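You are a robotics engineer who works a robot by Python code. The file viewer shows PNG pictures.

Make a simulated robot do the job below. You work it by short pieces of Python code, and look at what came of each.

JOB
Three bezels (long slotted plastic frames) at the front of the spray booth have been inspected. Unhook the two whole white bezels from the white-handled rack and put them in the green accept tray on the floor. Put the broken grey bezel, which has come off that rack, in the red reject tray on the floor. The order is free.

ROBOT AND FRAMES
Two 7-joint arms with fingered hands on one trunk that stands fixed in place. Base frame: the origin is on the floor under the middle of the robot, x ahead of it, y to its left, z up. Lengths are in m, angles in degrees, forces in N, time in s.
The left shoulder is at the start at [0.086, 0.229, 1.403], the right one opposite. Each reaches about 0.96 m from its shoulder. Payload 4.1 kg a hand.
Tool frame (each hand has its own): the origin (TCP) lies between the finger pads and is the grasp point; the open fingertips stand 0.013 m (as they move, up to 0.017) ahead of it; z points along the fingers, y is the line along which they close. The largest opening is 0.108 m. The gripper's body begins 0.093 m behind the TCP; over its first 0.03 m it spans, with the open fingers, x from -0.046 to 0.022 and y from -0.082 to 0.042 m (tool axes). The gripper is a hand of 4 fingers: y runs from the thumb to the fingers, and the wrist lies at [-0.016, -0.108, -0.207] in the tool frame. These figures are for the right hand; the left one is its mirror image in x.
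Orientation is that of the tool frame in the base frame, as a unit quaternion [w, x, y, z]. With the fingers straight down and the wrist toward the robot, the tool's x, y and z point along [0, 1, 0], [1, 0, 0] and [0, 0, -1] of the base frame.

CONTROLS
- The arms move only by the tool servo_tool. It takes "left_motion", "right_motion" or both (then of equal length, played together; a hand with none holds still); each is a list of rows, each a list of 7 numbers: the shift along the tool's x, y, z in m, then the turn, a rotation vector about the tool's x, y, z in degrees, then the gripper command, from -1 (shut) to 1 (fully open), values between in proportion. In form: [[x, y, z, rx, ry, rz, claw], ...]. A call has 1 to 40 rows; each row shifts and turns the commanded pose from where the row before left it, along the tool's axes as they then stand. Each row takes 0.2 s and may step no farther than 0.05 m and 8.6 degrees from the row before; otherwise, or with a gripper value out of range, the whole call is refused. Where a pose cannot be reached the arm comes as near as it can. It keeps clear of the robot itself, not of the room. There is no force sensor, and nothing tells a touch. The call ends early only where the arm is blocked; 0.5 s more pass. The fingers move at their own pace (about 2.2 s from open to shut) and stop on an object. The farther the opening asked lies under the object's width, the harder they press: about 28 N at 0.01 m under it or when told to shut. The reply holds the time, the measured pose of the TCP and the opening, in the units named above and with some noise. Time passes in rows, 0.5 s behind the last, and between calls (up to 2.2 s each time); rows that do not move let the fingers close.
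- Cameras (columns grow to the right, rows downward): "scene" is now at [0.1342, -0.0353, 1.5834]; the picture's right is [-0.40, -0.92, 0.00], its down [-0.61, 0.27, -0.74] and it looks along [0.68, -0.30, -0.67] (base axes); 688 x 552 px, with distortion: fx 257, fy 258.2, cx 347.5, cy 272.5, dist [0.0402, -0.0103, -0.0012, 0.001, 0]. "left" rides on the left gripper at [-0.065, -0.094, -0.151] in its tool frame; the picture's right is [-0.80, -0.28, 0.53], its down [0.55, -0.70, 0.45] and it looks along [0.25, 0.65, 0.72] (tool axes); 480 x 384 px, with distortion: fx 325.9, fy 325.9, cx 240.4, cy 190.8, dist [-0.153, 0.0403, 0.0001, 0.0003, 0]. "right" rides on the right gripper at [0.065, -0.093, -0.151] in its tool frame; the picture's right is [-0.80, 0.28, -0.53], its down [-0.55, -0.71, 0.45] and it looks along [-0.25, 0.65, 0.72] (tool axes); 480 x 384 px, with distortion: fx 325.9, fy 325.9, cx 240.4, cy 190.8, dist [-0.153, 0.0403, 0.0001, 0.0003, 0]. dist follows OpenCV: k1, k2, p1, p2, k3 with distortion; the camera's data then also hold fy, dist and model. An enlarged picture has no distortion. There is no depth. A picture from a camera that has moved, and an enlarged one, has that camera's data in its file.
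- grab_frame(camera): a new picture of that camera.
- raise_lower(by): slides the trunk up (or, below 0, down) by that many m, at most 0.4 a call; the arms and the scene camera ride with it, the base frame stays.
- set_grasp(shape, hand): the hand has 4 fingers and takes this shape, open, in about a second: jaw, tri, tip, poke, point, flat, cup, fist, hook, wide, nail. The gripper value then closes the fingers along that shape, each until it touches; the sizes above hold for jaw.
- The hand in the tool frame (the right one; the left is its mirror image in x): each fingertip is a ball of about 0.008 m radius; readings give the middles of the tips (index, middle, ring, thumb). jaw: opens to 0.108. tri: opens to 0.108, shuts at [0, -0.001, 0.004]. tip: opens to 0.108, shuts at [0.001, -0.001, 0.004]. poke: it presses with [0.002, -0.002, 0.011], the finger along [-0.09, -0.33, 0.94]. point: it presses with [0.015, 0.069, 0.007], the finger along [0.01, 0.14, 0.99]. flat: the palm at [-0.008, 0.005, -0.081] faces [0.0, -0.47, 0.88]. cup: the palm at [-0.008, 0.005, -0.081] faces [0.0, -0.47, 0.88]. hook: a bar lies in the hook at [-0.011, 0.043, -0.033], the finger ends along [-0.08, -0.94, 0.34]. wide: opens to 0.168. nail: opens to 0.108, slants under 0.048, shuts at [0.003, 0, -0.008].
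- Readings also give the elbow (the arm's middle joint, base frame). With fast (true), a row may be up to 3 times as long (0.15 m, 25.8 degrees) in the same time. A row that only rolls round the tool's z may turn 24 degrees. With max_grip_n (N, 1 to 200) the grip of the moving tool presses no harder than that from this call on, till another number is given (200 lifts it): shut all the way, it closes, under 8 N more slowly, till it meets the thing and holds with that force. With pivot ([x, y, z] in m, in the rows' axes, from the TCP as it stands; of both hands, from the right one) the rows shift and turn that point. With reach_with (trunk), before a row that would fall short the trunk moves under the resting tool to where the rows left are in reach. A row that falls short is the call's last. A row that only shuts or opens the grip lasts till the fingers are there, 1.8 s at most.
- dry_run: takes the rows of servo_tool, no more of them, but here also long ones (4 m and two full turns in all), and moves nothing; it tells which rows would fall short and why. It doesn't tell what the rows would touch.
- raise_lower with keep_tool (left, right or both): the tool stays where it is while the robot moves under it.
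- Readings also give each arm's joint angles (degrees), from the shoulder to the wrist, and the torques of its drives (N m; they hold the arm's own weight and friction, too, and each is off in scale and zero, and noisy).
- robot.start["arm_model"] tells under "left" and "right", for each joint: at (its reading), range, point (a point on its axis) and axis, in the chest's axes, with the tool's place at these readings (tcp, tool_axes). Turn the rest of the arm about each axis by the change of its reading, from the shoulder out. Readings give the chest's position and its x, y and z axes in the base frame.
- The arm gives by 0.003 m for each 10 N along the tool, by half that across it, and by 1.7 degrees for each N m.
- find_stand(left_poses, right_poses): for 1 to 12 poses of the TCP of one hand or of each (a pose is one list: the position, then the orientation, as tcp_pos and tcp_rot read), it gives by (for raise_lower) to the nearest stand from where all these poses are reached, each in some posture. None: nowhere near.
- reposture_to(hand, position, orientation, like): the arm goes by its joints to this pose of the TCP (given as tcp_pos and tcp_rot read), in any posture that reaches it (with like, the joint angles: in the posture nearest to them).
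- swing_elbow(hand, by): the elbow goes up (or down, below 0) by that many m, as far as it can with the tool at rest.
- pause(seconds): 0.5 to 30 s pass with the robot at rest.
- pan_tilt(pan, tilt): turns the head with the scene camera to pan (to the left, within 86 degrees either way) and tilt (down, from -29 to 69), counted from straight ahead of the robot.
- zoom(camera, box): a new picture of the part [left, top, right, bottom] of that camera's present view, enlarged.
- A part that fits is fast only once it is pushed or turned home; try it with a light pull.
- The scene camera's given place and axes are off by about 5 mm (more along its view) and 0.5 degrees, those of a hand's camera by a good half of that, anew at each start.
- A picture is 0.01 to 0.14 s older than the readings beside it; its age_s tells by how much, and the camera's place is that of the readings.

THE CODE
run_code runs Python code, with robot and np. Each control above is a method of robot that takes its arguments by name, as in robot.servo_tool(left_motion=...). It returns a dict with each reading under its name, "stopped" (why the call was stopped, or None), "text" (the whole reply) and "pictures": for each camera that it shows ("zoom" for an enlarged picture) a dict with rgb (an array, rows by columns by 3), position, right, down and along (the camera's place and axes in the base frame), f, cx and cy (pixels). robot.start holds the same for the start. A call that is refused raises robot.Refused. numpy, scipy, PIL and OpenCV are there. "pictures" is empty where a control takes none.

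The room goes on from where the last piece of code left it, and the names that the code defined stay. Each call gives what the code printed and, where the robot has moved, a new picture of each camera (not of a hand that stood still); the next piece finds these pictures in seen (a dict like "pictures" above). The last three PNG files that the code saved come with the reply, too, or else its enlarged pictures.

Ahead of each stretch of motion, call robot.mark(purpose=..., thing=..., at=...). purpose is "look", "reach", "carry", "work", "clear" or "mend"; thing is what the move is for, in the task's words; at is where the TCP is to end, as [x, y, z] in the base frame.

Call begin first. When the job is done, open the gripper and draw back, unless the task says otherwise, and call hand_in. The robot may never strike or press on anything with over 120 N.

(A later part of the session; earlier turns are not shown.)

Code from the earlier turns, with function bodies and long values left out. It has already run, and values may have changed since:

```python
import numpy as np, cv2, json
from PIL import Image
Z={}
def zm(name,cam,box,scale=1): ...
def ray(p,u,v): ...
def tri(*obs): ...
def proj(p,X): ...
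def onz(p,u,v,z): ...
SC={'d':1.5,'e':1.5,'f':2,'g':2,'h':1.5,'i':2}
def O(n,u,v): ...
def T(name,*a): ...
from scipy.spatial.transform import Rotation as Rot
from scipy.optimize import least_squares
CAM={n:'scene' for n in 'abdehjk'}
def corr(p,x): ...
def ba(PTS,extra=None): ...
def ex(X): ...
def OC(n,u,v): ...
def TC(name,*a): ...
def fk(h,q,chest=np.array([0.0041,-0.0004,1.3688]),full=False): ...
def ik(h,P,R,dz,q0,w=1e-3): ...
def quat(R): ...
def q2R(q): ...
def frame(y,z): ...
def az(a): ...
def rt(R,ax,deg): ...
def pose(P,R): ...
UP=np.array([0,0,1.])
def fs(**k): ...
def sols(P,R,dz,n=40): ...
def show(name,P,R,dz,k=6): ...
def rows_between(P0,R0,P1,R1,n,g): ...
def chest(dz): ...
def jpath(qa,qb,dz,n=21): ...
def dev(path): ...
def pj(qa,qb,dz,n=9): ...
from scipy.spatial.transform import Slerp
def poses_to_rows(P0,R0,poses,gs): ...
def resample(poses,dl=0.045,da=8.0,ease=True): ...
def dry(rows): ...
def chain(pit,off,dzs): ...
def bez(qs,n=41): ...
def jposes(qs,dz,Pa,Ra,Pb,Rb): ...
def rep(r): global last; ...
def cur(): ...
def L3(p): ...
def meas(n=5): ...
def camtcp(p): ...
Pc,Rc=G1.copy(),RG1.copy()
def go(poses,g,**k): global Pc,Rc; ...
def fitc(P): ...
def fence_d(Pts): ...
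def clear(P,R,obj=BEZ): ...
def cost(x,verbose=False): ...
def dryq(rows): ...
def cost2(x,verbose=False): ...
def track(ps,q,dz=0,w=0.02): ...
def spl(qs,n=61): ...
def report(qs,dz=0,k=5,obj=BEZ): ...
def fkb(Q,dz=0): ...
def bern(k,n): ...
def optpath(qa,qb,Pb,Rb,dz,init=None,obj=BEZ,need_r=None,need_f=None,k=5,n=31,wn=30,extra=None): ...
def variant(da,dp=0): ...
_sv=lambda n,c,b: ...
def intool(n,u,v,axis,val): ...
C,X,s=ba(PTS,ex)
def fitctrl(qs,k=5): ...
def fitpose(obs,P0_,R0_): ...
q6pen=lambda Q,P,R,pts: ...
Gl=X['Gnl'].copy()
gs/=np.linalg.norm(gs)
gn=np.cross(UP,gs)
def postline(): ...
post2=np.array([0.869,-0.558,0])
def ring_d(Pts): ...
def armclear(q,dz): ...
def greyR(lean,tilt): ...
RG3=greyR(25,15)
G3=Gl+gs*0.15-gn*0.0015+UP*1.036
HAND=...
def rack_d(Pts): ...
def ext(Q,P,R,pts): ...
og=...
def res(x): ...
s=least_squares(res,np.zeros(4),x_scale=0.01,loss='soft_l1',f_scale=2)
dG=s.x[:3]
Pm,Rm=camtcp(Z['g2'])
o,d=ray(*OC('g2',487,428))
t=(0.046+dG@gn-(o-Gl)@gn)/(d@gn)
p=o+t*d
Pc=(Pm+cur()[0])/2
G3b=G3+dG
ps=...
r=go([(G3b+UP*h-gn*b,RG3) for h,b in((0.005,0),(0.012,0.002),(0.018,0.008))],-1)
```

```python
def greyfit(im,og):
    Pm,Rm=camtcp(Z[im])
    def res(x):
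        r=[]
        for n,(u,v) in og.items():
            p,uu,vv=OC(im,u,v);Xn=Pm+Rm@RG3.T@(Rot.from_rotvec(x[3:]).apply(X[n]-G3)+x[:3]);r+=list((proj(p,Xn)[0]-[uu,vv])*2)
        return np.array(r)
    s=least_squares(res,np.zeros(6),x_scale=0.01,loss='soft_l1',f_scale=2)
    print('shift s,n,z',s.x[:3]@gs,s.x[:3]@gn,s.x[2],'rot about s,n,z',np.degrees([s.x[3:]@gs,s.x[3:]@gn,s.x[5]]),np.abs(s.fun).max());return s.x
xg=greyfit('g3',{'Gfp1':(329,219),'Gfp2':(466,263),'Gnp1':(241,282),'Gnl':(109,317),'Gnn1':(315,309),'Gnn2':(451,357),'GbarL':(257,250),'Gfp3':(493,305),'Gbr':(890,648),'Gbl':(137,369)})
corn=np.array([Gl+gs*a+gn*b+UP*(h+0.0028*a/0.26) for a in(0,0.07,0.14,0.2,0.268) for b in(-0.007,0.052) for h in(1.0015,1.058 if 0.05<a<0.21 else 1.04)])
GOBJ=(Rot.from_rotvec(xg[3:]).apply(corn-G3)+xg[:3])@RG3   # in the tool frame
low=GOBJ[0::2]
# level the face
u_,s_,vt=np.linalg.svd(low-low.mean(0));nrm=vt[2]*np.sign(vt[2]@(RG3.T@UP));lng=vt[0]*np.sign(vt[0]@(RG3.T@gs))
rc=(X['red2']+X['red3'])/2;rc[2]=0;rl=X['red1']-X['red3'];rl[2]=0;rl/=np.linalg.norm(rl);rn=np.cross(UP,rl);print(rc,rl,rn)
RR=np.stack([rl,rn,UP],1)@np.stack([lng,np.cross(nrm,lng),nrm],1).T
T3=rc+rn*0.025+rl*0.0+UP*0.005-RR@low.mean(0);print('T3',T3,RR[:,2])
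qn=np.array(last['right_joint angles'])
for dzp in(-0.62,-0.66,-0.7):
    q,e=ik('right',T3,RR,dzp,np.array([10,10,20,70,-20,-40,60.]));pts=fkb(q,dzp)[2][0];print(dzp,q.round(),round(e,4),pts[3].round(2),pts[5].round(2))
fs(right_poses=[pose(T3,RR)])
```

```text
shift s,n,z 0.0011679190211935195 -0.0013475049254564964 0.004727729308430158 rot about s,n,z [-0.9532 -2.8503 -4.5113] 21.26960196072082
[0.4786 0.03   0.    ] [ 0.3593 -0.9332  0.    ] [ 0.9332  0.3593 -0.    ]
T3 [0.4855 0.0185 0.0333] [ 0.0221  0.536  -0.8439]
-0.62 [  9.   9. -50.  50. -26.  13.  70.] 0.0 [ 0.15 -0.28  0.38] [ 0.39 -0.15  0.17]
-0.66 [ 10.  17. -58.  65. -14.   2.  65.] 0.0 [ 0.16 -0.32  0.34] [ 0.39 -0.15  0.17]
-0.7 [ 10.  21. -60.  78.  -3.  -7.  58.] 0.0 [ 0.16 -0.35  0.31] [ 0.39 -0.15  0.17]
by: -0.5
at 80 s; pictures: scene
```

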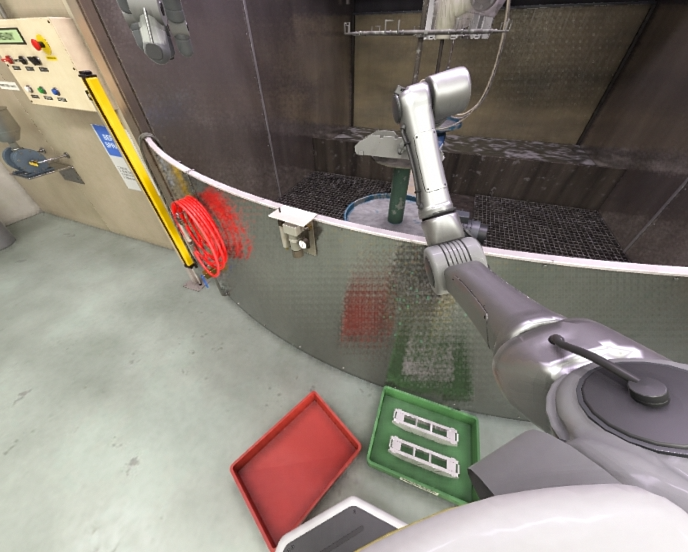

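```python
for n,a in {'GtR1':[('w',823,366),('h',813,562)],'GtR2':[('w',880,370),('h',868,572)],'GtR4':[('w',877,407),('h',866,603)],'GtL1':[('w',84,277),('h',83,409)],'GtL2':[('w',132,281),('h',131,417)],'GtL4':[('w',132,318),('h',131,449)]}.items():
    o,d=ray(*OC(*a[0]));t=(-0.0075-(o-Gl)@gn)/(d@gn);X[n]=o+t*d;print(n,(X[n]-Gl)@gs,X[n][2],tri(*[OC(*k) for k in a])[0]-X[n])
def greyfit(obs,im0):
    Pm,Rm=camtcp(Z[im0])
    def res(x):
        r=[]
        for n,im,u,v in obs:
            p,uu,vv=OC(im,u,v);Xn=Pm+Rm@RG3.T@(Rot.from_rotvec(x[3:6]).apply(X[n]-G3)+x[:3])
            r+=list((proj(p,Xn)[0]-[uu,vv])*2+(x[6:8] if CAM[im]=='scene' else 0))
        return np.r_[r,x[6:8]/5]
    s=least_squares(res,np.zeros(8),x_scale=np.r_[[0.01]*6,5,5],loss='soft_l1',f_scale=2)
    print('shift s,n,z',s.x[:3]@gs,s.x[:3]@gn,s.x[2],'rot about s,n,z',np.degrees([s.x[3:6]@gs,s.x[3:6]@gn,s.x[5]]),np.abs(s.fun).max(),s.x[6:]);return s.x[:6]
obs=[(n,'g3',*uv) for n,uv in {'Gfp1':(329,219),'Gfp2':(466,263),'Gnp1':(241,282),'Gnl':(109,317),'Gnn1':(315,309),'Gnn2':(451,357),'GbarL':(257,250),'Gfp3':(493,305),'GtR1':(777,622),'GtR2':(838,640),'GtR4':(831,655),'GtL1':(143,361),'GtL2':(177,379),'GtL4':(183,399)}.items()]
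obs_s=[(n,'w2',*uv) for n,uv in {'Gnl':(216,499),'Gnp1':(314,434),'Gfp1':(352,406),'Gfp2':(451,413),'GtL1':(238,526),'GtL2':(266,529),'Gbar':(742,486),'Gnn1':(364,438),'Gnn2':(451,444)}.items()]
greyfit(obs,'g3');xg=greyfit(obs+obs_s,'g3')
def placepose(xg):
    GOBJ=(Rot.from_rotvec(xg[3:]).apply(corn-G3)+xg[:3])@RG3;low=GOBJ[0::2]
    u_,s_,vt=np.linalg.svd(low-low.mean(0));nrm=vt[2]*np.sign(vt[2]@(RG3.T@UP));lng=vt[0]*np.sign(vt[0]@(RG3.T@gs))
    RR=np.stack([rl,rn,UP],1)@np.stack([lng,np.cross(nrm,lng),nrm],1).T
    return rc+rn*0.03+rl*0.005+UP*0.005-RR@low.mean(0),RR,GOBJ
T3,RR,GOBJ=placepose(xg);print(T3,RR[:,2])
def base_d(Pts):
    Pts=np.atleast_2d(Pts);h=np.maximum.reduce([Pts[:,0]-0.27,-Pts[:,1]-0.31,0.7071*(Pts[:,0]-Pts[:,1])-0.265]);return np.hypot(np.maximum(h,0),np.maximum(Pts[:,2]-0.28,0))
def baseclear(q,dz):
    P,R,pts,J=fkb(q,dz);pts=pts[0];a5=J[0,3:,4];fe=pts[4]+a5*((pts[5]-pts[4])@a5)
    return np.round([base_d(pts[3])[0]-0.07,base_d(np.linspace(pts[4],fe,8)).min()-0.05,base_d(pts[5])[0]-0.06],3)
dz=-0.3;dzp=-0.66
Pg3=T3+UP*(0.11+dz-dzp)
Pout=Pc-gn*0.06+UP*0.006
qout,e=ik('right',Pout,Rc,dz,qn)
qpl,e=ik('right',Pg3,RR,dz,np.array([0,20,-50,95,-10,-20,60.]));print(qpl.round())
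def rack_d(Pts):
    r=np.linalg.norm(Pts[:,:2]-post2[:2],axis=1)
    d2=np.hypot(np.maximum(r-0.10,0),np.maximum(np.maximum(0.9-Pts[:,2],Pts[:,2]-1.005),0))
    d3=np.hypot(np.maximum(r-0.2,0),np.maximum(Pts[:,2]-0.86,0))
    return np.minimum(np.minimum(ring_d(Pts),d2),d3)
way=[(Pout,Rc),(np.array([0.62,-0.36,1.05]),Rc),(np.array([0.53,-0.2,0.85]),Slerp([0,1],Rot.from_matrix([Rc,RR]))(0.5).as_matrix()),(Pg3,RR)]
ini=[qout]+[t[0] for t in track(resample(way,ease=False),qout,dz)]
def ext(Q,P,R,pts):
    up=np.einsum('nij,j->ni',R,RG3.T@UP)
    return np.r_[0.03*np.maximum(-100-Q[:,5],0),20*np.maximum(0.09-ring_d(pts[:,5]),0),0.3*up[:,:2].ravel()]
qs4,c,ctrl=optpath(qout,qpl,Pg3,RR,dz,init=fitctrl(ini)[1:],obj=GOBJ,need_r=np.minimum(0.015+0.01*np.arange(31),0.07),need_f=np.full(31,0.09),wn=15,extra=ext);print(c);report(qs4,dz,5,GOBJ)
ps=resample([(Pc,Rc)]+jposes(qs4,dz,Pout,Rc,Pg3,RR),dl=0.04,da=6)
tr=track(ps+[(Pg3-UP*0.05,RR),(Pg3-UP*0.11,RR)],qn,dz)
print(len(ps),[tuple(np.round(clear(*p,GOBJ),3).tolist()) for p in ps])
print('min',{k:round(float(min(armclear(q,dz)[k] for q,e in tr)),3) for k in ('wr','fa','cam','fence','el')})
for q,e in tr[-3:]: print(q.round(),baseclear(q,dzp))
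dry(poses_to_rows(Pc,Rc,ps+[(Pg3-UP*0.11,RR)],-1));
```

```text
GtR1 0.2377607803390111 1.013840167764345 [ 0.0042 -0.0032 -0.0017]
GtR2 0.2533448979039639 1.0147002126650901 [ 0.0038 -0.003  -0.0016]
GtR4 0.2546855446039612 1.0045892781153911 [ 0.0028 -0.002  -0.0012]
GtL1 0.015042947440688105 1.0125520914730348 [ 0.0021 -0.0007 -0.0007]
GtL2 0.03062287425020852 1.0131614969702394 [ 0.0029 -0.0011 -0.001 ]
GtL4 0.031032888123963043 1.0022854919144328 [ 0.0012 -0.0002 -0.0004]
shift s,n,z -0.0003704128583456748 0.00023684954396078394 0.0014558575481641476 rot about s,n,z [-1.2648 -1.6745 -4.8967] 8.960927262693417 [0. 0.]
shift s,n,z -0.0003572202622907211 0.00012073893032019776 0.001642784613491896 rot about s,n,z [-1.3283 -1.7411 -4.9125] 8.84396312662966 [ 0.59   -6.0639]
[0.4913 0.0134 0.0362] [ 0.0304  0.5234 -0.8516]
[ 12.  28. -61.  94.  -0. -18.  59.]
1.0871194029422886
[ 0.76 -0.46  1.06] [ 0.47  0.13 -0.88] [ 54.  30.  11.  94.   5. -97.  45.] [0.02  0.157]
[ 0.73 -0.39  1.04] [ 0.51  0.19 -0.84] [ 48.  24.  10. 108.   5. -99.  44.] [0.063 0.115]
[ 0.7  -0.31  1.03] [ 0.52  0.26 -0.81] [  45.   18.    6.  119.    6. -100.   44.] [0.123 0.109]
[ 0.67 -0.24  1.02] [ 0.51  0.33 -0.8 ] [  42.   13.    1.  127.    6. -101.   44.] [0.15  0.102]
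[ 0.65 -0.18  1.  ] [ 0.47  0.38 -0.79] [  38.   10.   -4.  131.    6. -100.   43.] [0.164 0.089]
[ 0.63 -0.13  0.96] [ 0.42  0.42 -0.81] [ 33.   7.  -9. 133.   7. -97.  41.] [0.179 0.086]
[ 0.61 -0.1   0.91] [ 0.35  0.44 -0.83] [ 27.   5. -13. 133.   8. -91.  38.] [0.196 0.102]
[ 0.6  -0.08  0.84] [ 0.28  0.45 -0.85] [ 20.   5. -17. 130.  10. -84.  34.] [0.219 0.122]
[ 0.59 -0.06  0.77] [ 0.21  0.46 -0.86] [ 13.   6. -21. 126.  13. -75.  29.] [0.242 0.131]
[ 0.57 -0.05  0.7 ] [ 0.15  0.47 -0.87] [  7.   7. -24. 121.  16. -65.  23.] [0.266 0.144]
[ 0.54 -0.03  0.63] [ 0.11  0.49 -0.86] [  2.   9. -27. 116.  21. -55.  17.] [0.293 0.166]
[ 0.52 -0.01  0.57] [ 0.07  0.51 -0.86] [ -1.  10. -30. 108.  26. -46.  10.] [0.324 0.208]
[0.49 0.01 0.51] [ 0.03  0.52 -0.85] [ -2.  10. -35. 100.  30. -36.   4.] [0.359 0.25 ]
25 [(0.014, 0.178), (0.019, 0.158), (0.028, 0.134), (0.06, 0.116), (0.089, 0.11), (0.116, 0.109), (0.14, 0.107), (0.148, 0.104), (0.155, 0.097), (0.163, 0.089), (0.173, 0.086), (0.182, 0.089), (0.193, 0.098), (0.206, 0.111), (0.219, 0.122), (0.231, 0.126), (0.242, 0.131), (0.255, 0.138), (0.268, 0.145), (0.282, 0.154), (0.297, 0.17), (0.314, 0.192), (0.331, 0.217), (0.35, 0.238), (0.359, 0.25)]
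min {'wr': 0.052, 'fa': 0.083, 'cam': 0.073, 'fence': 0.106, 'el': 0.105}
[ -2.  10. -35. 100.  30. -36.   4.] [-0.021 -0.018  0.065]
[  0.  11. -37.  91.  35. -28.  -0.] [-0.019 -0.019  0.064]
[  4.  12. -42.  78.  45. -17.  -6.] [-0.008 -0.003  0.064]
26 rows: every row is in reach
at 80 s; pictures: scene
```

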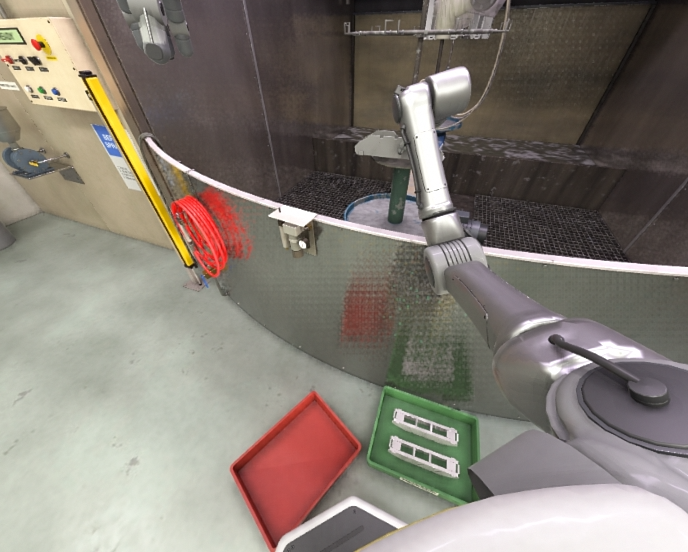

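```python
dzp=-0.64
Pg3=T3+UP*(0.11+dz-dzp)
def ext2(Q,P,R,pts):
    el=pts[-1,3]+UP*(dzp-dz)
    return np.r_[ext(Q,P,R,pts),40*max(0.135-base_d(el)[0],0),0.05*max(28-Q[-1,1],0)]
best=None
for k,(ym,xm) in enumerate([(-0.2,0.53),(-0.33,0.48)]):
    qpl,e=ik('right',Pg3,RR,dz,np.array([12,30,-62,94,0,-18,60.]))
    ini=np.array(qs4)+np.linspace(0,1,len(qs4))[:,None]**(1+k)*(qpl-qs4[-1])
    qs5,c,ctrl=optpath(qout,qpl,Pg3,RR,dz,init=fitctrl(ini)[1:],obj=GOBJ,need_r=np.minimum(0.015+0.01*np.arange(31),0.07),need_f=np.full(31,0.09),wn=25,extra=ext2);print(c)
    if best is None or c<best[0]: best=(c,qs5)
qs5=best[1];report(qs5,dz,5,GOBJ)
ps=resample([(Pc,Rc)]+jposes(qs5,dz,Pout,Rc,Pg3,RR),dl=0.04,da=6)
tr=track(ps+[(Pg3-UP*0.05,RR),(Pg3-UP*0.11,RR)],qn,dz)
print(len(ps),np.round(np.array([clear(*p,GOBJ) for p in ps[3:]]).min(0),3))
print('min',{k:round(float(min(armclear(q,dz)[k] for q,e in tr)),3) for k in ('wr','fa','cam','fence','el')})
for q,e in tr[-3:]: print(q.round(),baseclear(q,dzp))
dry(poses_to_rows(Pc,Rc,ps+[(Pg3-UP*0.11,RR)],-1));
```

```text
1.2480001176211208
1.2480001095605926
[ 0.76 -0.46  1.06] [ 0.47  0.13 -0.88] [ 54.  30.  11.  94.   5. -97.  45.] [0.02  0.157]
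[ 0.74 -0.38  1.05] [ 0.52  0.15 -0.84] [ 50.  23.   7. 107.   0. -99.  48.] [0.066 0.121]
[ 0.71 -0.3   1.04] [ 0.57  0.18 -0.8 ] [  46.   17.    1.  118.   -4. -101.   49.] [0.14  0.112]
[ 0.67 -0.22  1.02] [ 0.59  0.23 -0.77] [  41.   11.   -6.  126.   -8. -101.   50.] [0.165 0.102]
[ 0.64 -0.16  0.99] [ 0.59  0.29 -0.76] [ 36.   7. -14. 132. -12. -98.  51.] [0.187 0.089]
[ 0.62 -0.12  0.95] [ 0.56  0.33 -0.76] [ 30.   5. -21. 133. -15. -94.  52.] [0.21  0.086]
[ 0.6  -0.08  0.9 ] [ 0.52  0.35 -0.78] [ 23.   4. -28. 132. -17. -87.  52.] [0.233 0.113]
[ 0.59 -0.05  0.83] [ 0.46  0.37 -0.81] [ 16.   5. -33. 128. -17. -78.  52.] [0.257 0.135]
[ 0.57 -0.03  0.76] [ 0.39  0.39 -0.84] [  9.   7. -37. 123. -15. -67.  52.] [0.278 0.157]
[ 0.55 -0.02  0.68] [ 0.31  0.42 -0.85] [  4.  11. -39. 117. -11. -55.  50.] [0.297 0.171]
[ 0.53 -0.01  0.61] [ 0.23  0.46 -0.86] [  2.  16. -42. 111.  -5. -42.  48.] [0.316 0.191]
[0.51 0.   0.55] [ 0.14  0.51 -0.85] [  3.  20. -47. 103.   2. -30.  44.] [0.337 0.228]
[0.49 0.01 0.49] [ 0.03  0.52 -0.85] [  8.  23. -55.  93.  11. -19.  41.] [0.359 0.259]
26 [0.062 0.085]
min {'wr': 0.052, 'fa': 0.083, 'cam': 0.072, 'fence': 0.106, 'el': 0.105}
[  8.  23. -55.  92.  11. -19.  42.] [0.066 0.013 0.065]
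[  9.  20. -56.  82.  12. -11.  39.] [0.052 0.011 0.064]
[ 11.  16. -58.  67.  15.  -1.  36.] [0.041 0.009 0.064]
27 rows: every row is in reach
at 80 s; pictures: scene
```

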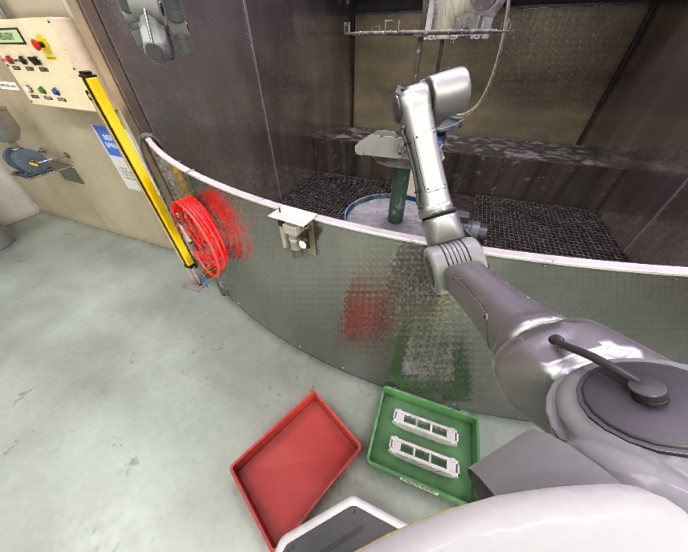

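```python
sh=rn*0.02+rl*0.017
T3=T3+sh;Pg3=Pg3+sh
ps=resample([(Pc,Rc)]+jposes(qs5,dz,Pout,Rc,Pg3,RR),dl=0.04,da=6)
tr=track(ps+[(Pg3-UP*0.05,RR),(Pg3-UP*0.11,RR)],qn,dz)
cl=np.array([clear(*p,GOBJ) for p in ps[3:]]).min(0);print(len(ps),cl.round(3))
for q,e in tr[-3:]: print(q.round(),baseclear(q,dzp))
if cl[1]>0.07 and dry(poses_to_rows(Pc,Rc,ps+[(Pg3-UP*0.11,RR)],-1))['text'].startswith('every'):
    robot.mark(purpose='carry',thing='broken grey bezel',at=L3(T3))
    r=go(ps,-1)
    print('base clearance when lowered',baseclear(np.array(r['right_joint angles']),dzp))
    zm('w2','scene',[330,10,530,210],1.5)
```

```text
25 [0.064 0.077]
[ 11.  24. -54.  90.  17. -18.  38.] [0.08  0.035 0.089]
[ 12.  21. -56.  80.  18. -10.  36.] [0.069 0.033 0.089]
[ 15.  17. -60.  64.  22.   1.  33.] [0.06  0.032 0.089]
26 rows: every row is in reach
stopped: None
t 85.9 tcp [0.5174, 0.0073, 0.4892] [-0.123, 0.486, 0.83, 0.244] w 0.0
q [13.7, 25.6, -58.6, 88.4, 8.3, -15.5, 50.0] elbow [0.181, -0.3734, 0.7268] chest [0.0037, 0.0002, 1.0685]
tq [17.19, 2.09, 4.27, 10.99, -0.61, 1.24, 0.49]
cmd [0.5161 0.0047 0.4862] cam tcp None
base clearance when lowered [0.099 0.042 0.093]
w2 732.4 114.2 720.9 (548, 688, 3)
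at 86 s; pictures: scene, right, z_w2.png
```

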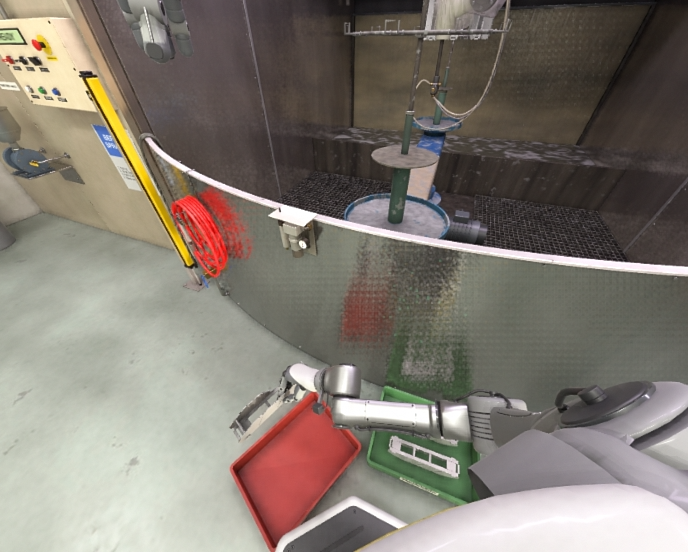

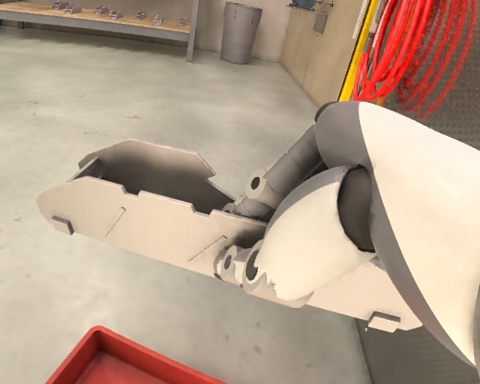

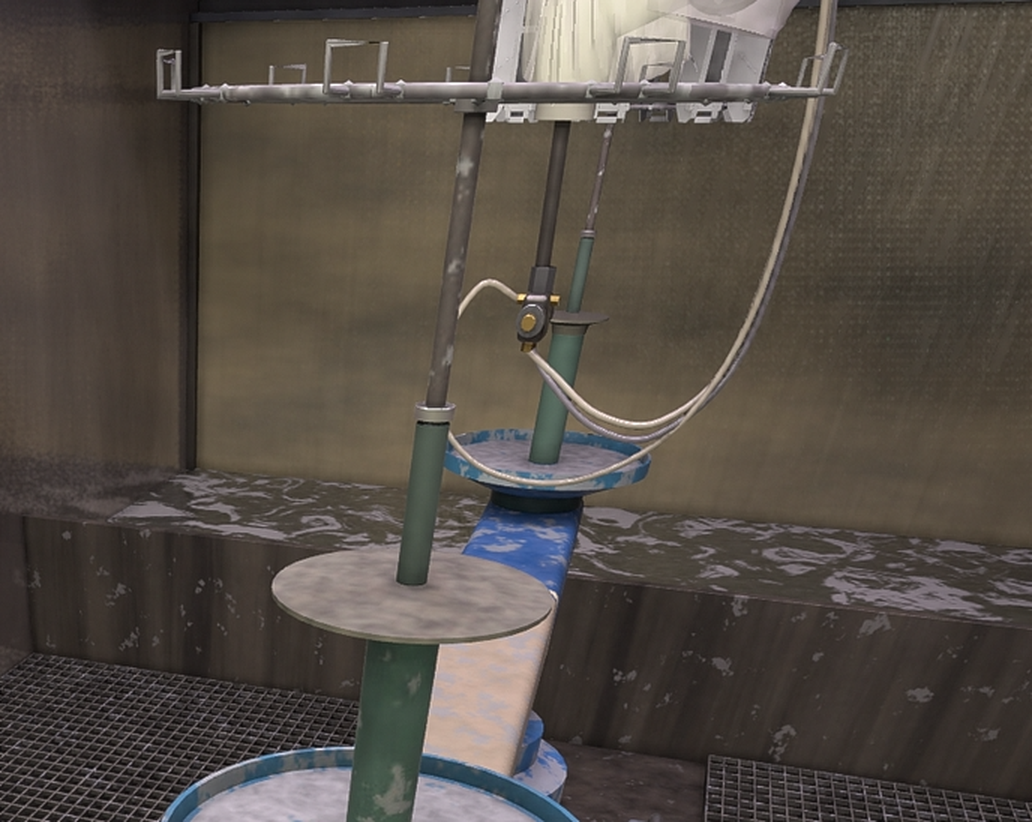

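```python
r=robot.raise_lower(by=-0.34);rep(r);Pc=Pc-UP*0.34;print(r['right_fingertips'])
SC['g4']=2;CAM['g4']='right';SC['w4']=1.5;CAM['w4']='scene'
zm('g4','right',[0,100,440,384],2)
zm('w4','scene',[180,330,400,530],1.5)
```

```text
stopped: None
t 90.6 tcp [0.5167, 0.0078, 0.1481] [-0.123, 0.486, 0.83, 0.244] w 0.0
q [14.2, 25.6, -59.3, 87.6, 6.9, -14.7, 52.0] elbow [0.1838, -0.3759, 0.3881] chest [0.0019, 0.0006, 0.7308]
tq [16.73, 2.49, 4.28, 11.21, -0.74, 1.11, 0.5]
[[0.0134, 0.0, 0.0043], [-0.0088, 0.0034, 0.0033], [-0.0276, 0.0036, -0.0005], [0.0002, -0.0113, 0.0026]]
g4 314.5 264.8 168.5 (384, 480, 3)
w4 728.2 503.9 -160.3 (548, 688, 3)
at 91 s; pictures: scene, right, left, z_g4.png, z_w4.png
```

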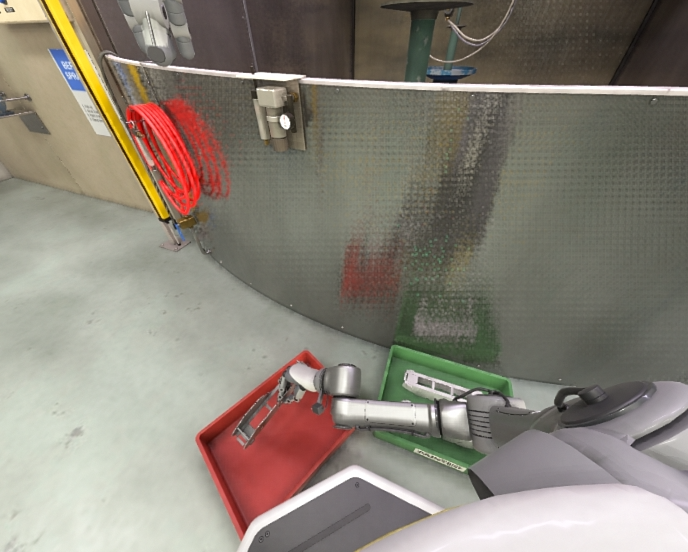

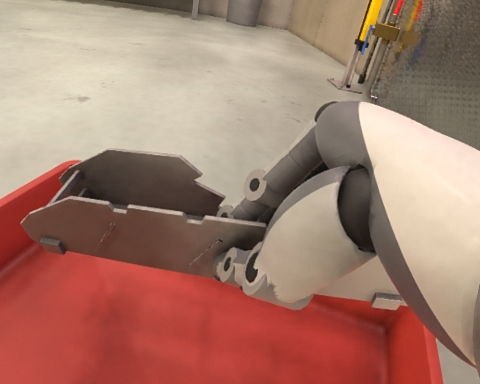

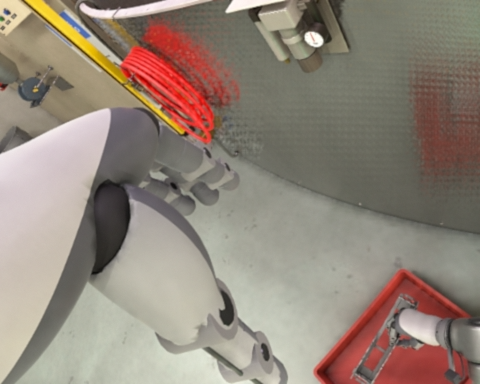

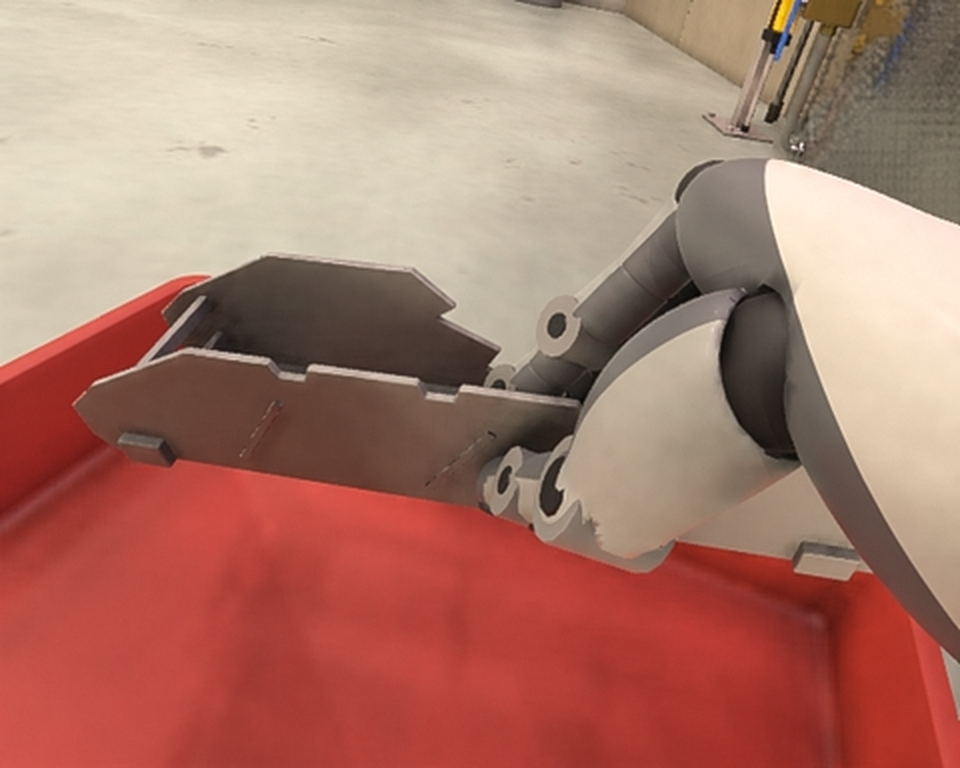

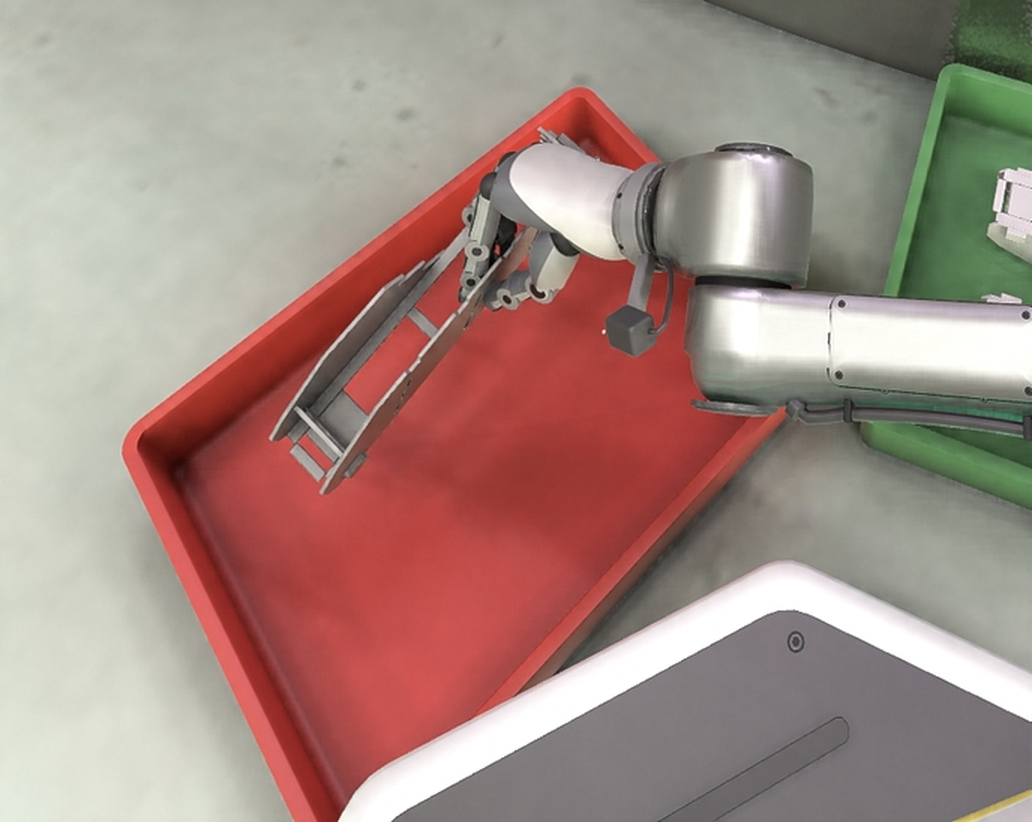

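```python
obs=[(n,'g4',*uv) for n,uv in {'Gfp1':(263,257),'Gfp2':(413,269),'Gnp1':(190,349),'Gnl':(74,404),'Gnn1':(269,359),'Gnn2':(417,379),'GbarL':(205,297),'Gfp3':(455,303),'GtR1':(798,556),'GtR2':(858,563),'GtR4':(849,580),'GtL1':(119,443),'GtL2':(160,450),'GtL4':(168,466)}.items()]
obs_s=[(n,'w4',*uv) for n,uv in {'Gnl':(323,492),'GbarL':(297,408),'Gbar':(541,129)}.items()]
greyfit(obs,'g4');xg2=greyfit(obs+obs_s,'g4')
T3n,RRn,GOBJ=placepose(xg2);print(T3n,RRn[:,2],np.degrees(Rot.from_matrix(RRn@RR.T).as_rotvec()))
Pm,Rm=camtcp(Z['g4']);W=Pm+GOBJ@Rm.T
for w in W[0::2]: print(np.round([(w-rc)@rl,(w-rc)@rn,w[2]],3))
print('red floor',TC('c',('g4',110,452),('w4',178,467)),TC('c',('g4',826,620),('w4',568,135)))
im=Image.open('z_w4.png').convert('RGB');from PIL import ImageDraw
d=ImageDraw.Draw(im)
for u,v in (proj(corr(Z['w4'],C['scene']),W)+.5)*1.5-.5: d.ellipse([u-3,v-3,u+3,v+3],fill=(0,255,255))
im.save('ov.png')
```

```text
shift s,n,z -0.0037435275091100596 -0.00243651371168091 0.00208926529933398 rot about s,n,z [  5.6088 -10.7596   3.542 ] 7.484452653687526 [0. 0.]
shift s,n,z -0.0036632600714075533 -0.0024334020590350246 0.0021164604663516085 rot about s,n,z [  5.6021 -10.7085   3.6411] 6.924388633621447 [2.5353 2.3659]
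[0.4943 0.0113 0.0349] [-0.0353  0.603  -0.797 ] [ 5.48   10.1745 -8.2426]
[-0.109  0.005  0.094]
[-0.118  0.062  0.101]
[-0.041  0.014  0.105]
[-0.05   0.071  0.112]
[0.028 0.023 0.116]
[0.019 0.081 0.123]
[0.087 0.03  0.126]
[0.078 0.088 0.133]
[0.153 0.039 0.137]
[0.144 0.097 0.144]
c [0.5071 0.2453 0.0101] [0.0336 0.0336]
c [ 0.6973 -0.0963 -0.0094] [0.0099 0.0099]
red floor [0.5071 0.2453 0.0101] [ 0.6973 -0.0963 -0.0094]
at 91 s; pictures: ov.png
```

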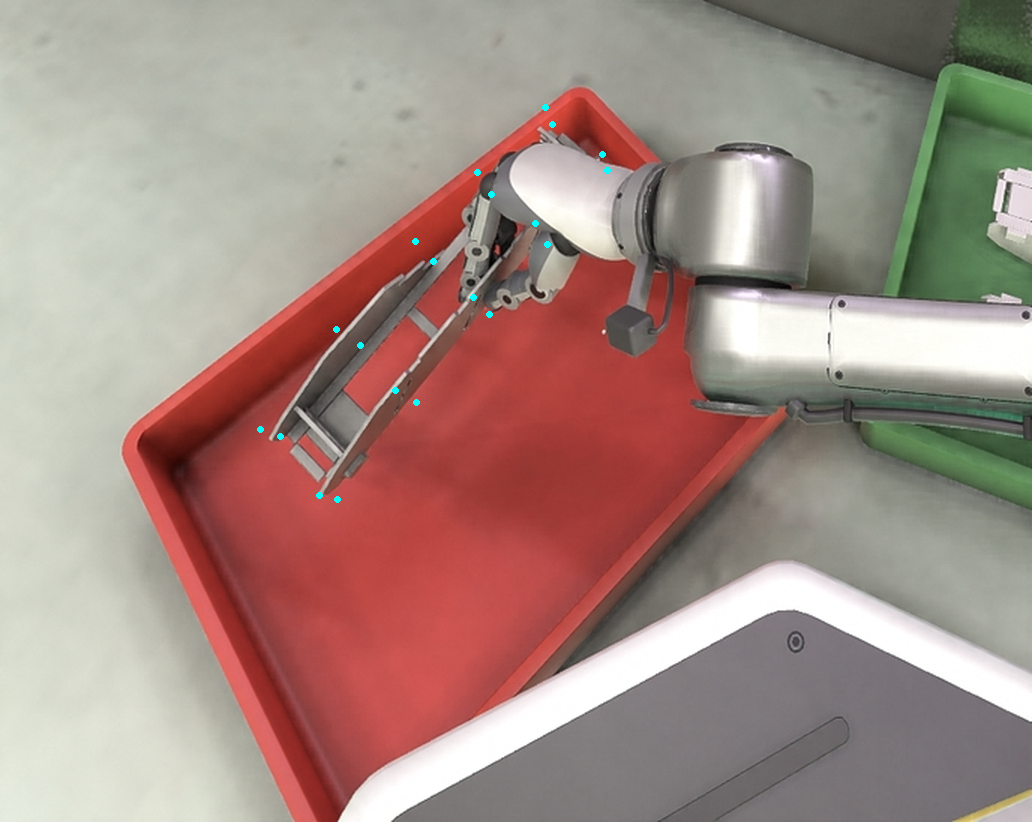

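```python
low=GOBJ[0::2]
RRn=Rot.from_rotvec(UP*np.radians(8)).as_matrix()@RRn
T3=rc+rn*0.048+rl*0.015+UP*0.005-RRn@low.mean(0)
Pc=(Pm+cur()[0])/2
sl=Slerp([0,1],Rot.from_matrix([Rc,RRn]))
ps=[(Pc+(T3-Pc)*[a,a,b],sl(a).as_matrix()) for a,b in((0.25,0.17),(0.6,0.42),(0.9,0.68),(1,0.86),(1,0.96),(1,1))]
qn=np.array(last['right_joint angles']);tr=track(ps,qn,dzp)
for q,e in tr: print(q.round(),round(e,4),baseclear(q,dzp))
def rim_d(Pts):
    a=np.abs((Pts-rc)@rl)-0.198;b=np.abs((Pts-rc)@rn)-0.149
    h=np.where((a<0)&(b<0),-np.maximum(a,b),np.hypot(np.maximum(a,0),np.maximum(b,0)))
    return np.hypot(np.maximum(h-0.007,0),np.maximum(Pts[:,2]-0.065,0))
H=T3+HAND@RRn.T;pts=fkb(tr[-1][0],dzp)[2][0];print(T3,'hand to rim',rim_d(H).min(),'hand low',H[:,2].min(),'wrist',pts[5],rim_d(pts[[5]]))
ok=dry(poses_to_rows(Pc,Rc,ps,-1))['text'].startswith('every')
if ok and rim_d(H).min()>0.015 and rim_d(pts[[5]])[0]>0.07 and min(baseclear(q,dzp).min() for q,e in tr)>0.01:
    robot.mark(purpose='carry',thing='broken grey bezel',at=L3(T3))
    r=go(ps,-1)
    zm('g4','right',[0,100,440,384],2)
    zm('w4','scene',[180,330,400,530],1.5)
```

```text
[ 15.  26. -61.  85.  10. -12.  53.] 0.0 [0.105 0.046 0.096]
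[ 18.  25. -65.  78.  15.  -7.  54.] 0.0 [0.111 0.055 0.105]
[ 21.  23. -69.  70.  21.  -2.  55.] 0.0 [0.116 0.062 0.113]
[ 22.  22. -72.  64.  23.   3.  55.] 0.0 [0.114 0.064 0.116]
[ 23.  20. -73.  61.  24.   5.  55.] 0.0 [0.11  0.064 0.116]
[ 23.  20. -74.  59.  24.   6.  55.] 0.0 [0.108 0.064 0.116]
[0.5183 0.0067 0.0349] hand to rim 0.046048126779508834 hand low -0.0024316353542433444 wrist [ 0.446  -0.1692  0.1769] [0.1131]
6 rows: every row is in reach
stopped: None
t 92.3 tcp [0.5187, 0.0083, 0.0333] [-0.219, 0.503, 0.803, 0.232] w 0.0
q [24.0, 19.1, -74.6, 57.8, 26.5, 6.7, 53.5] elbow [0.2429, -0.325, 0.3955] chest [0.002, 0.0007, 0.7308]
tq [19.56, 1.9, 3.41, 7.68, -0.52, 1.21, 0.41]
cmd [0.5183 0.0067 0.0349] cam tcp None
g4 314.5 264.8 168.5 (384, 480, 3)
w4 728.2 503.9 -160.3 (548, 688, 3)
at 92 s; pictures: scene, right, z_g4.png, z_w4.png
```

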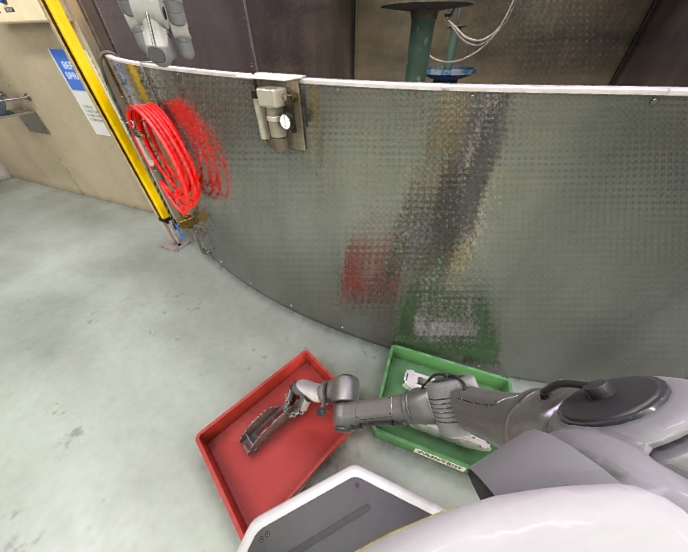

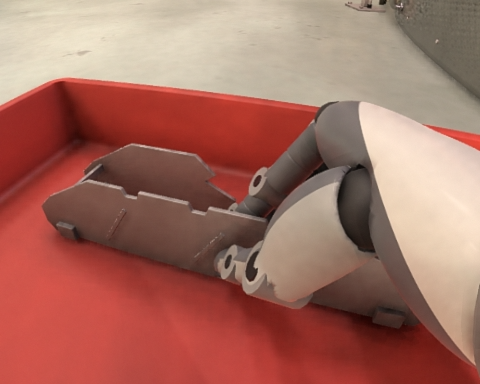

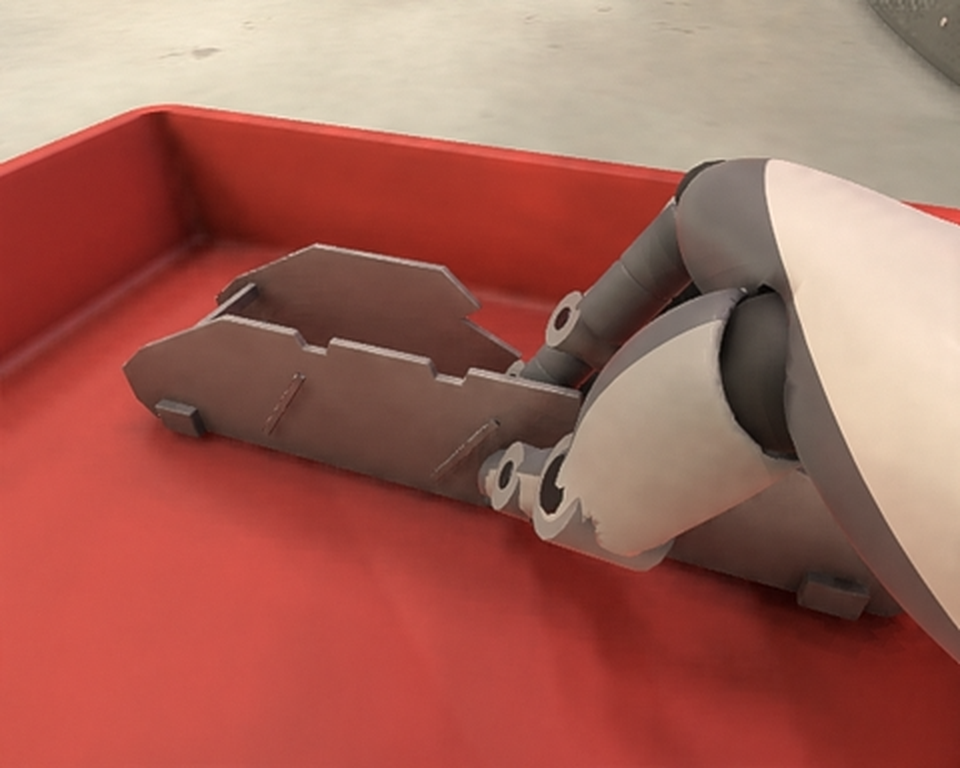

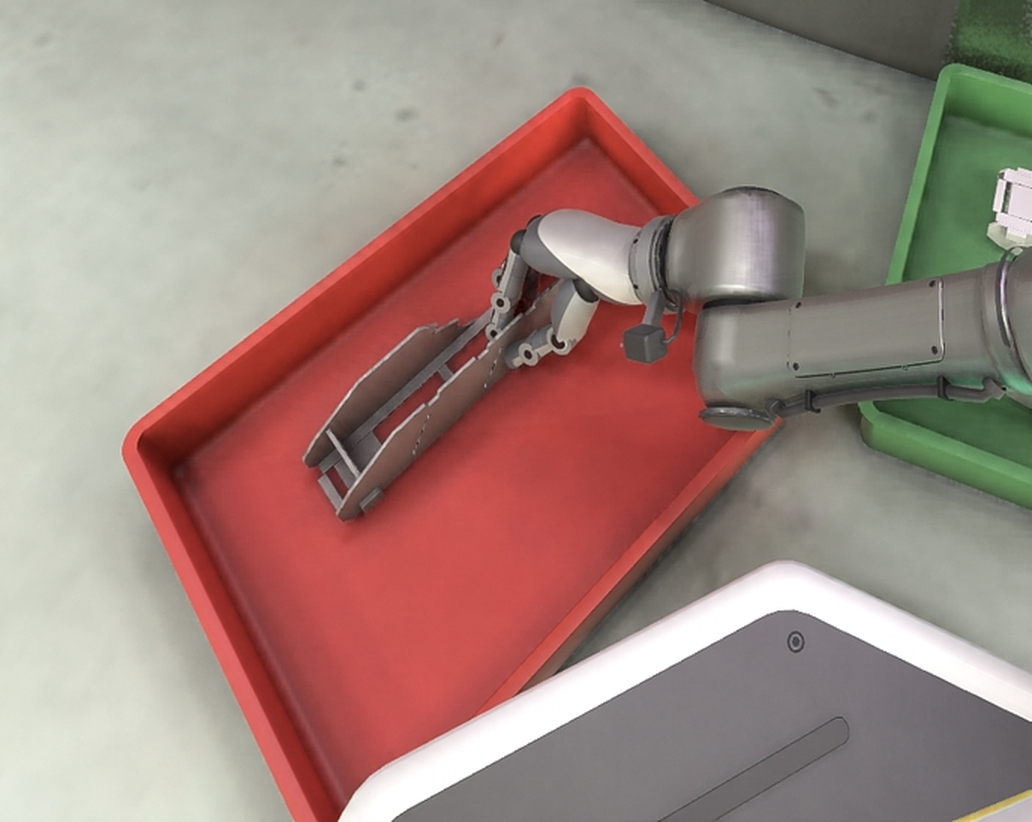

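```python
ps=[(T3,RRn)]+[(T3+UP*h+rl*a,RRn) for h,a in((0.01,0.002),(0.032,0.008),(0.06,0.016),(0.095,0.026),(0.135,0.038),(0.175,0.05),(0.205,0.058),(0.22,0.062))]
g=[-0.37]*4+[0,0.4,0.8,1,1]
tr=track(ps,np.array(last['right_joint angles']),dzp);print(min(baseclear(q,dzp).min() for q,e in tr))
if dry(poses_to_rows(Pc,Rc,ps,g))['text'].startswith('every'):
    robot.mark(purpose='clear',thing='broken grey bezel',at=L3(ps[-1][0]))
    r=go(ps,g)
    zm('w4','scene',[180,320,540,552],1.5)
    zm('l4','left',[290,250,480,384],2)
```

```text
0.063
9 rows: every row is in reach
stopped: None
t 95.8 tcp [0.5397, -0.0519, 0.2538] [-0.219, 0.504, 0.803, 0.232] w 0.0824
q [27.5, 44.8, -66.6, 104.4, 26.4, -19.0, 63.8] elbow [0.2539, -0.4754, 0.4835] chest [0.0021, 0.0003, 0.7308]
tq [21.49, 8.35, 5.99, 7.89, -0.66, 1.12, 0.36]
cmd [ 0.5405 -0.0511  0.2549] cam tcp None
w4 499.8 321.4 14.3 (548, 688, 3)
l4 702.0 -107.9 -96.9 (384, 480, 3)
at 96 s; pictures: scene, right, z_w4.png, z_l4.png
```

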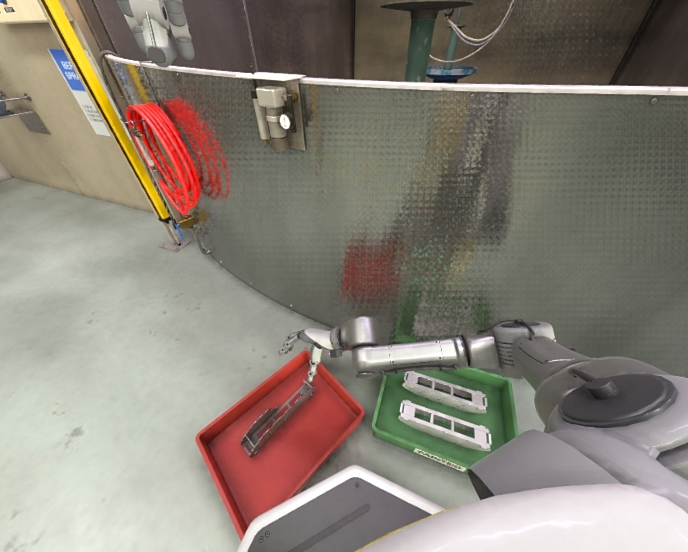

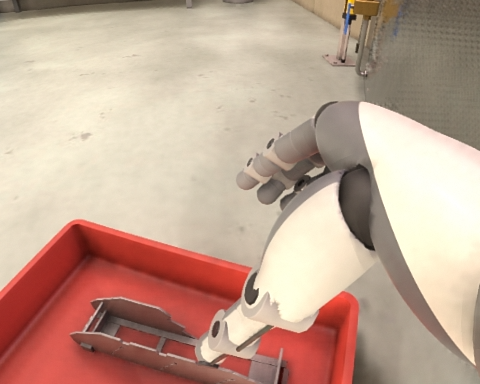

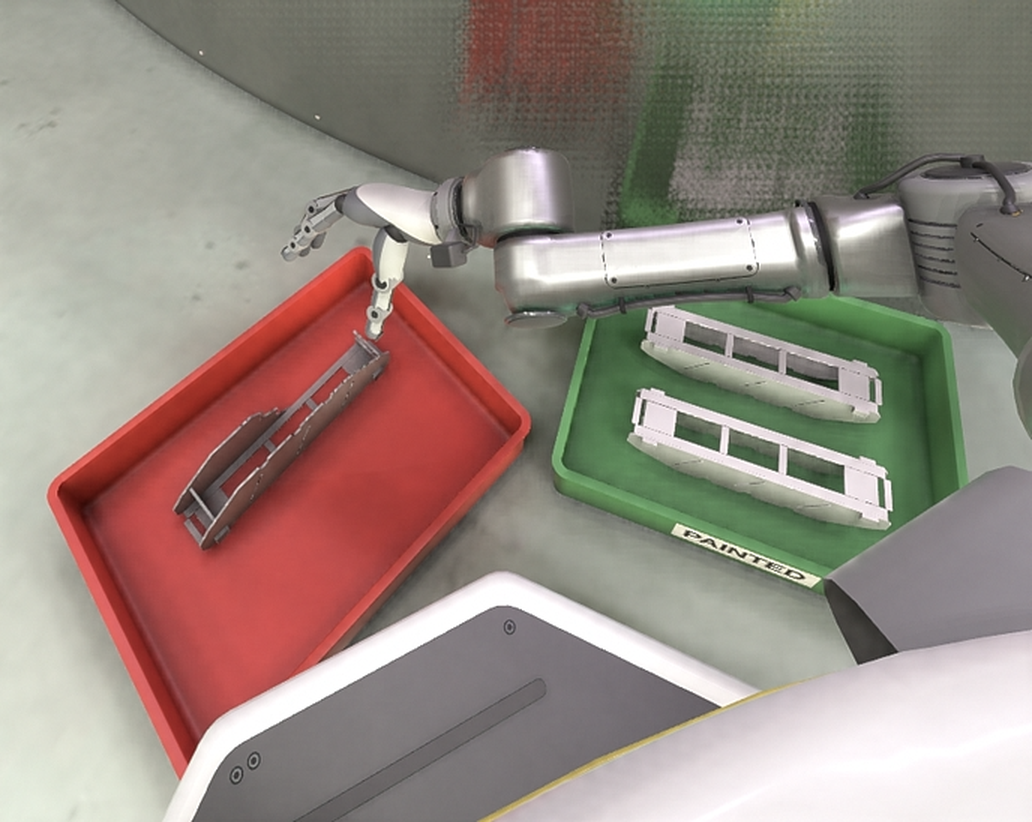

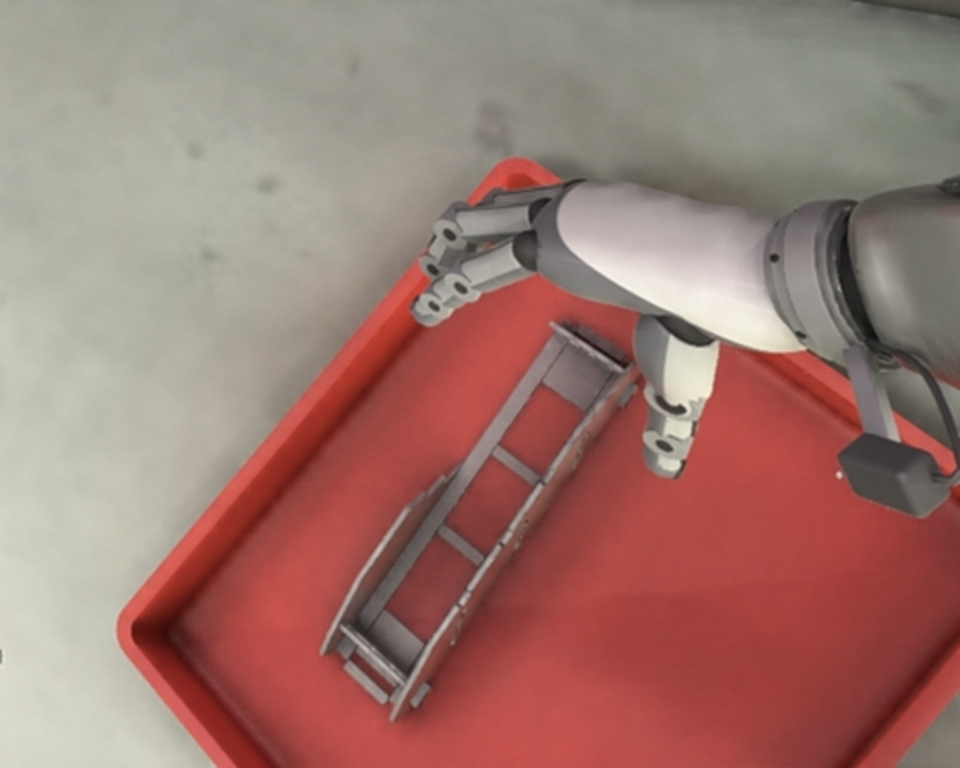

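Request:
hand_in()

```text
Handed in.
```

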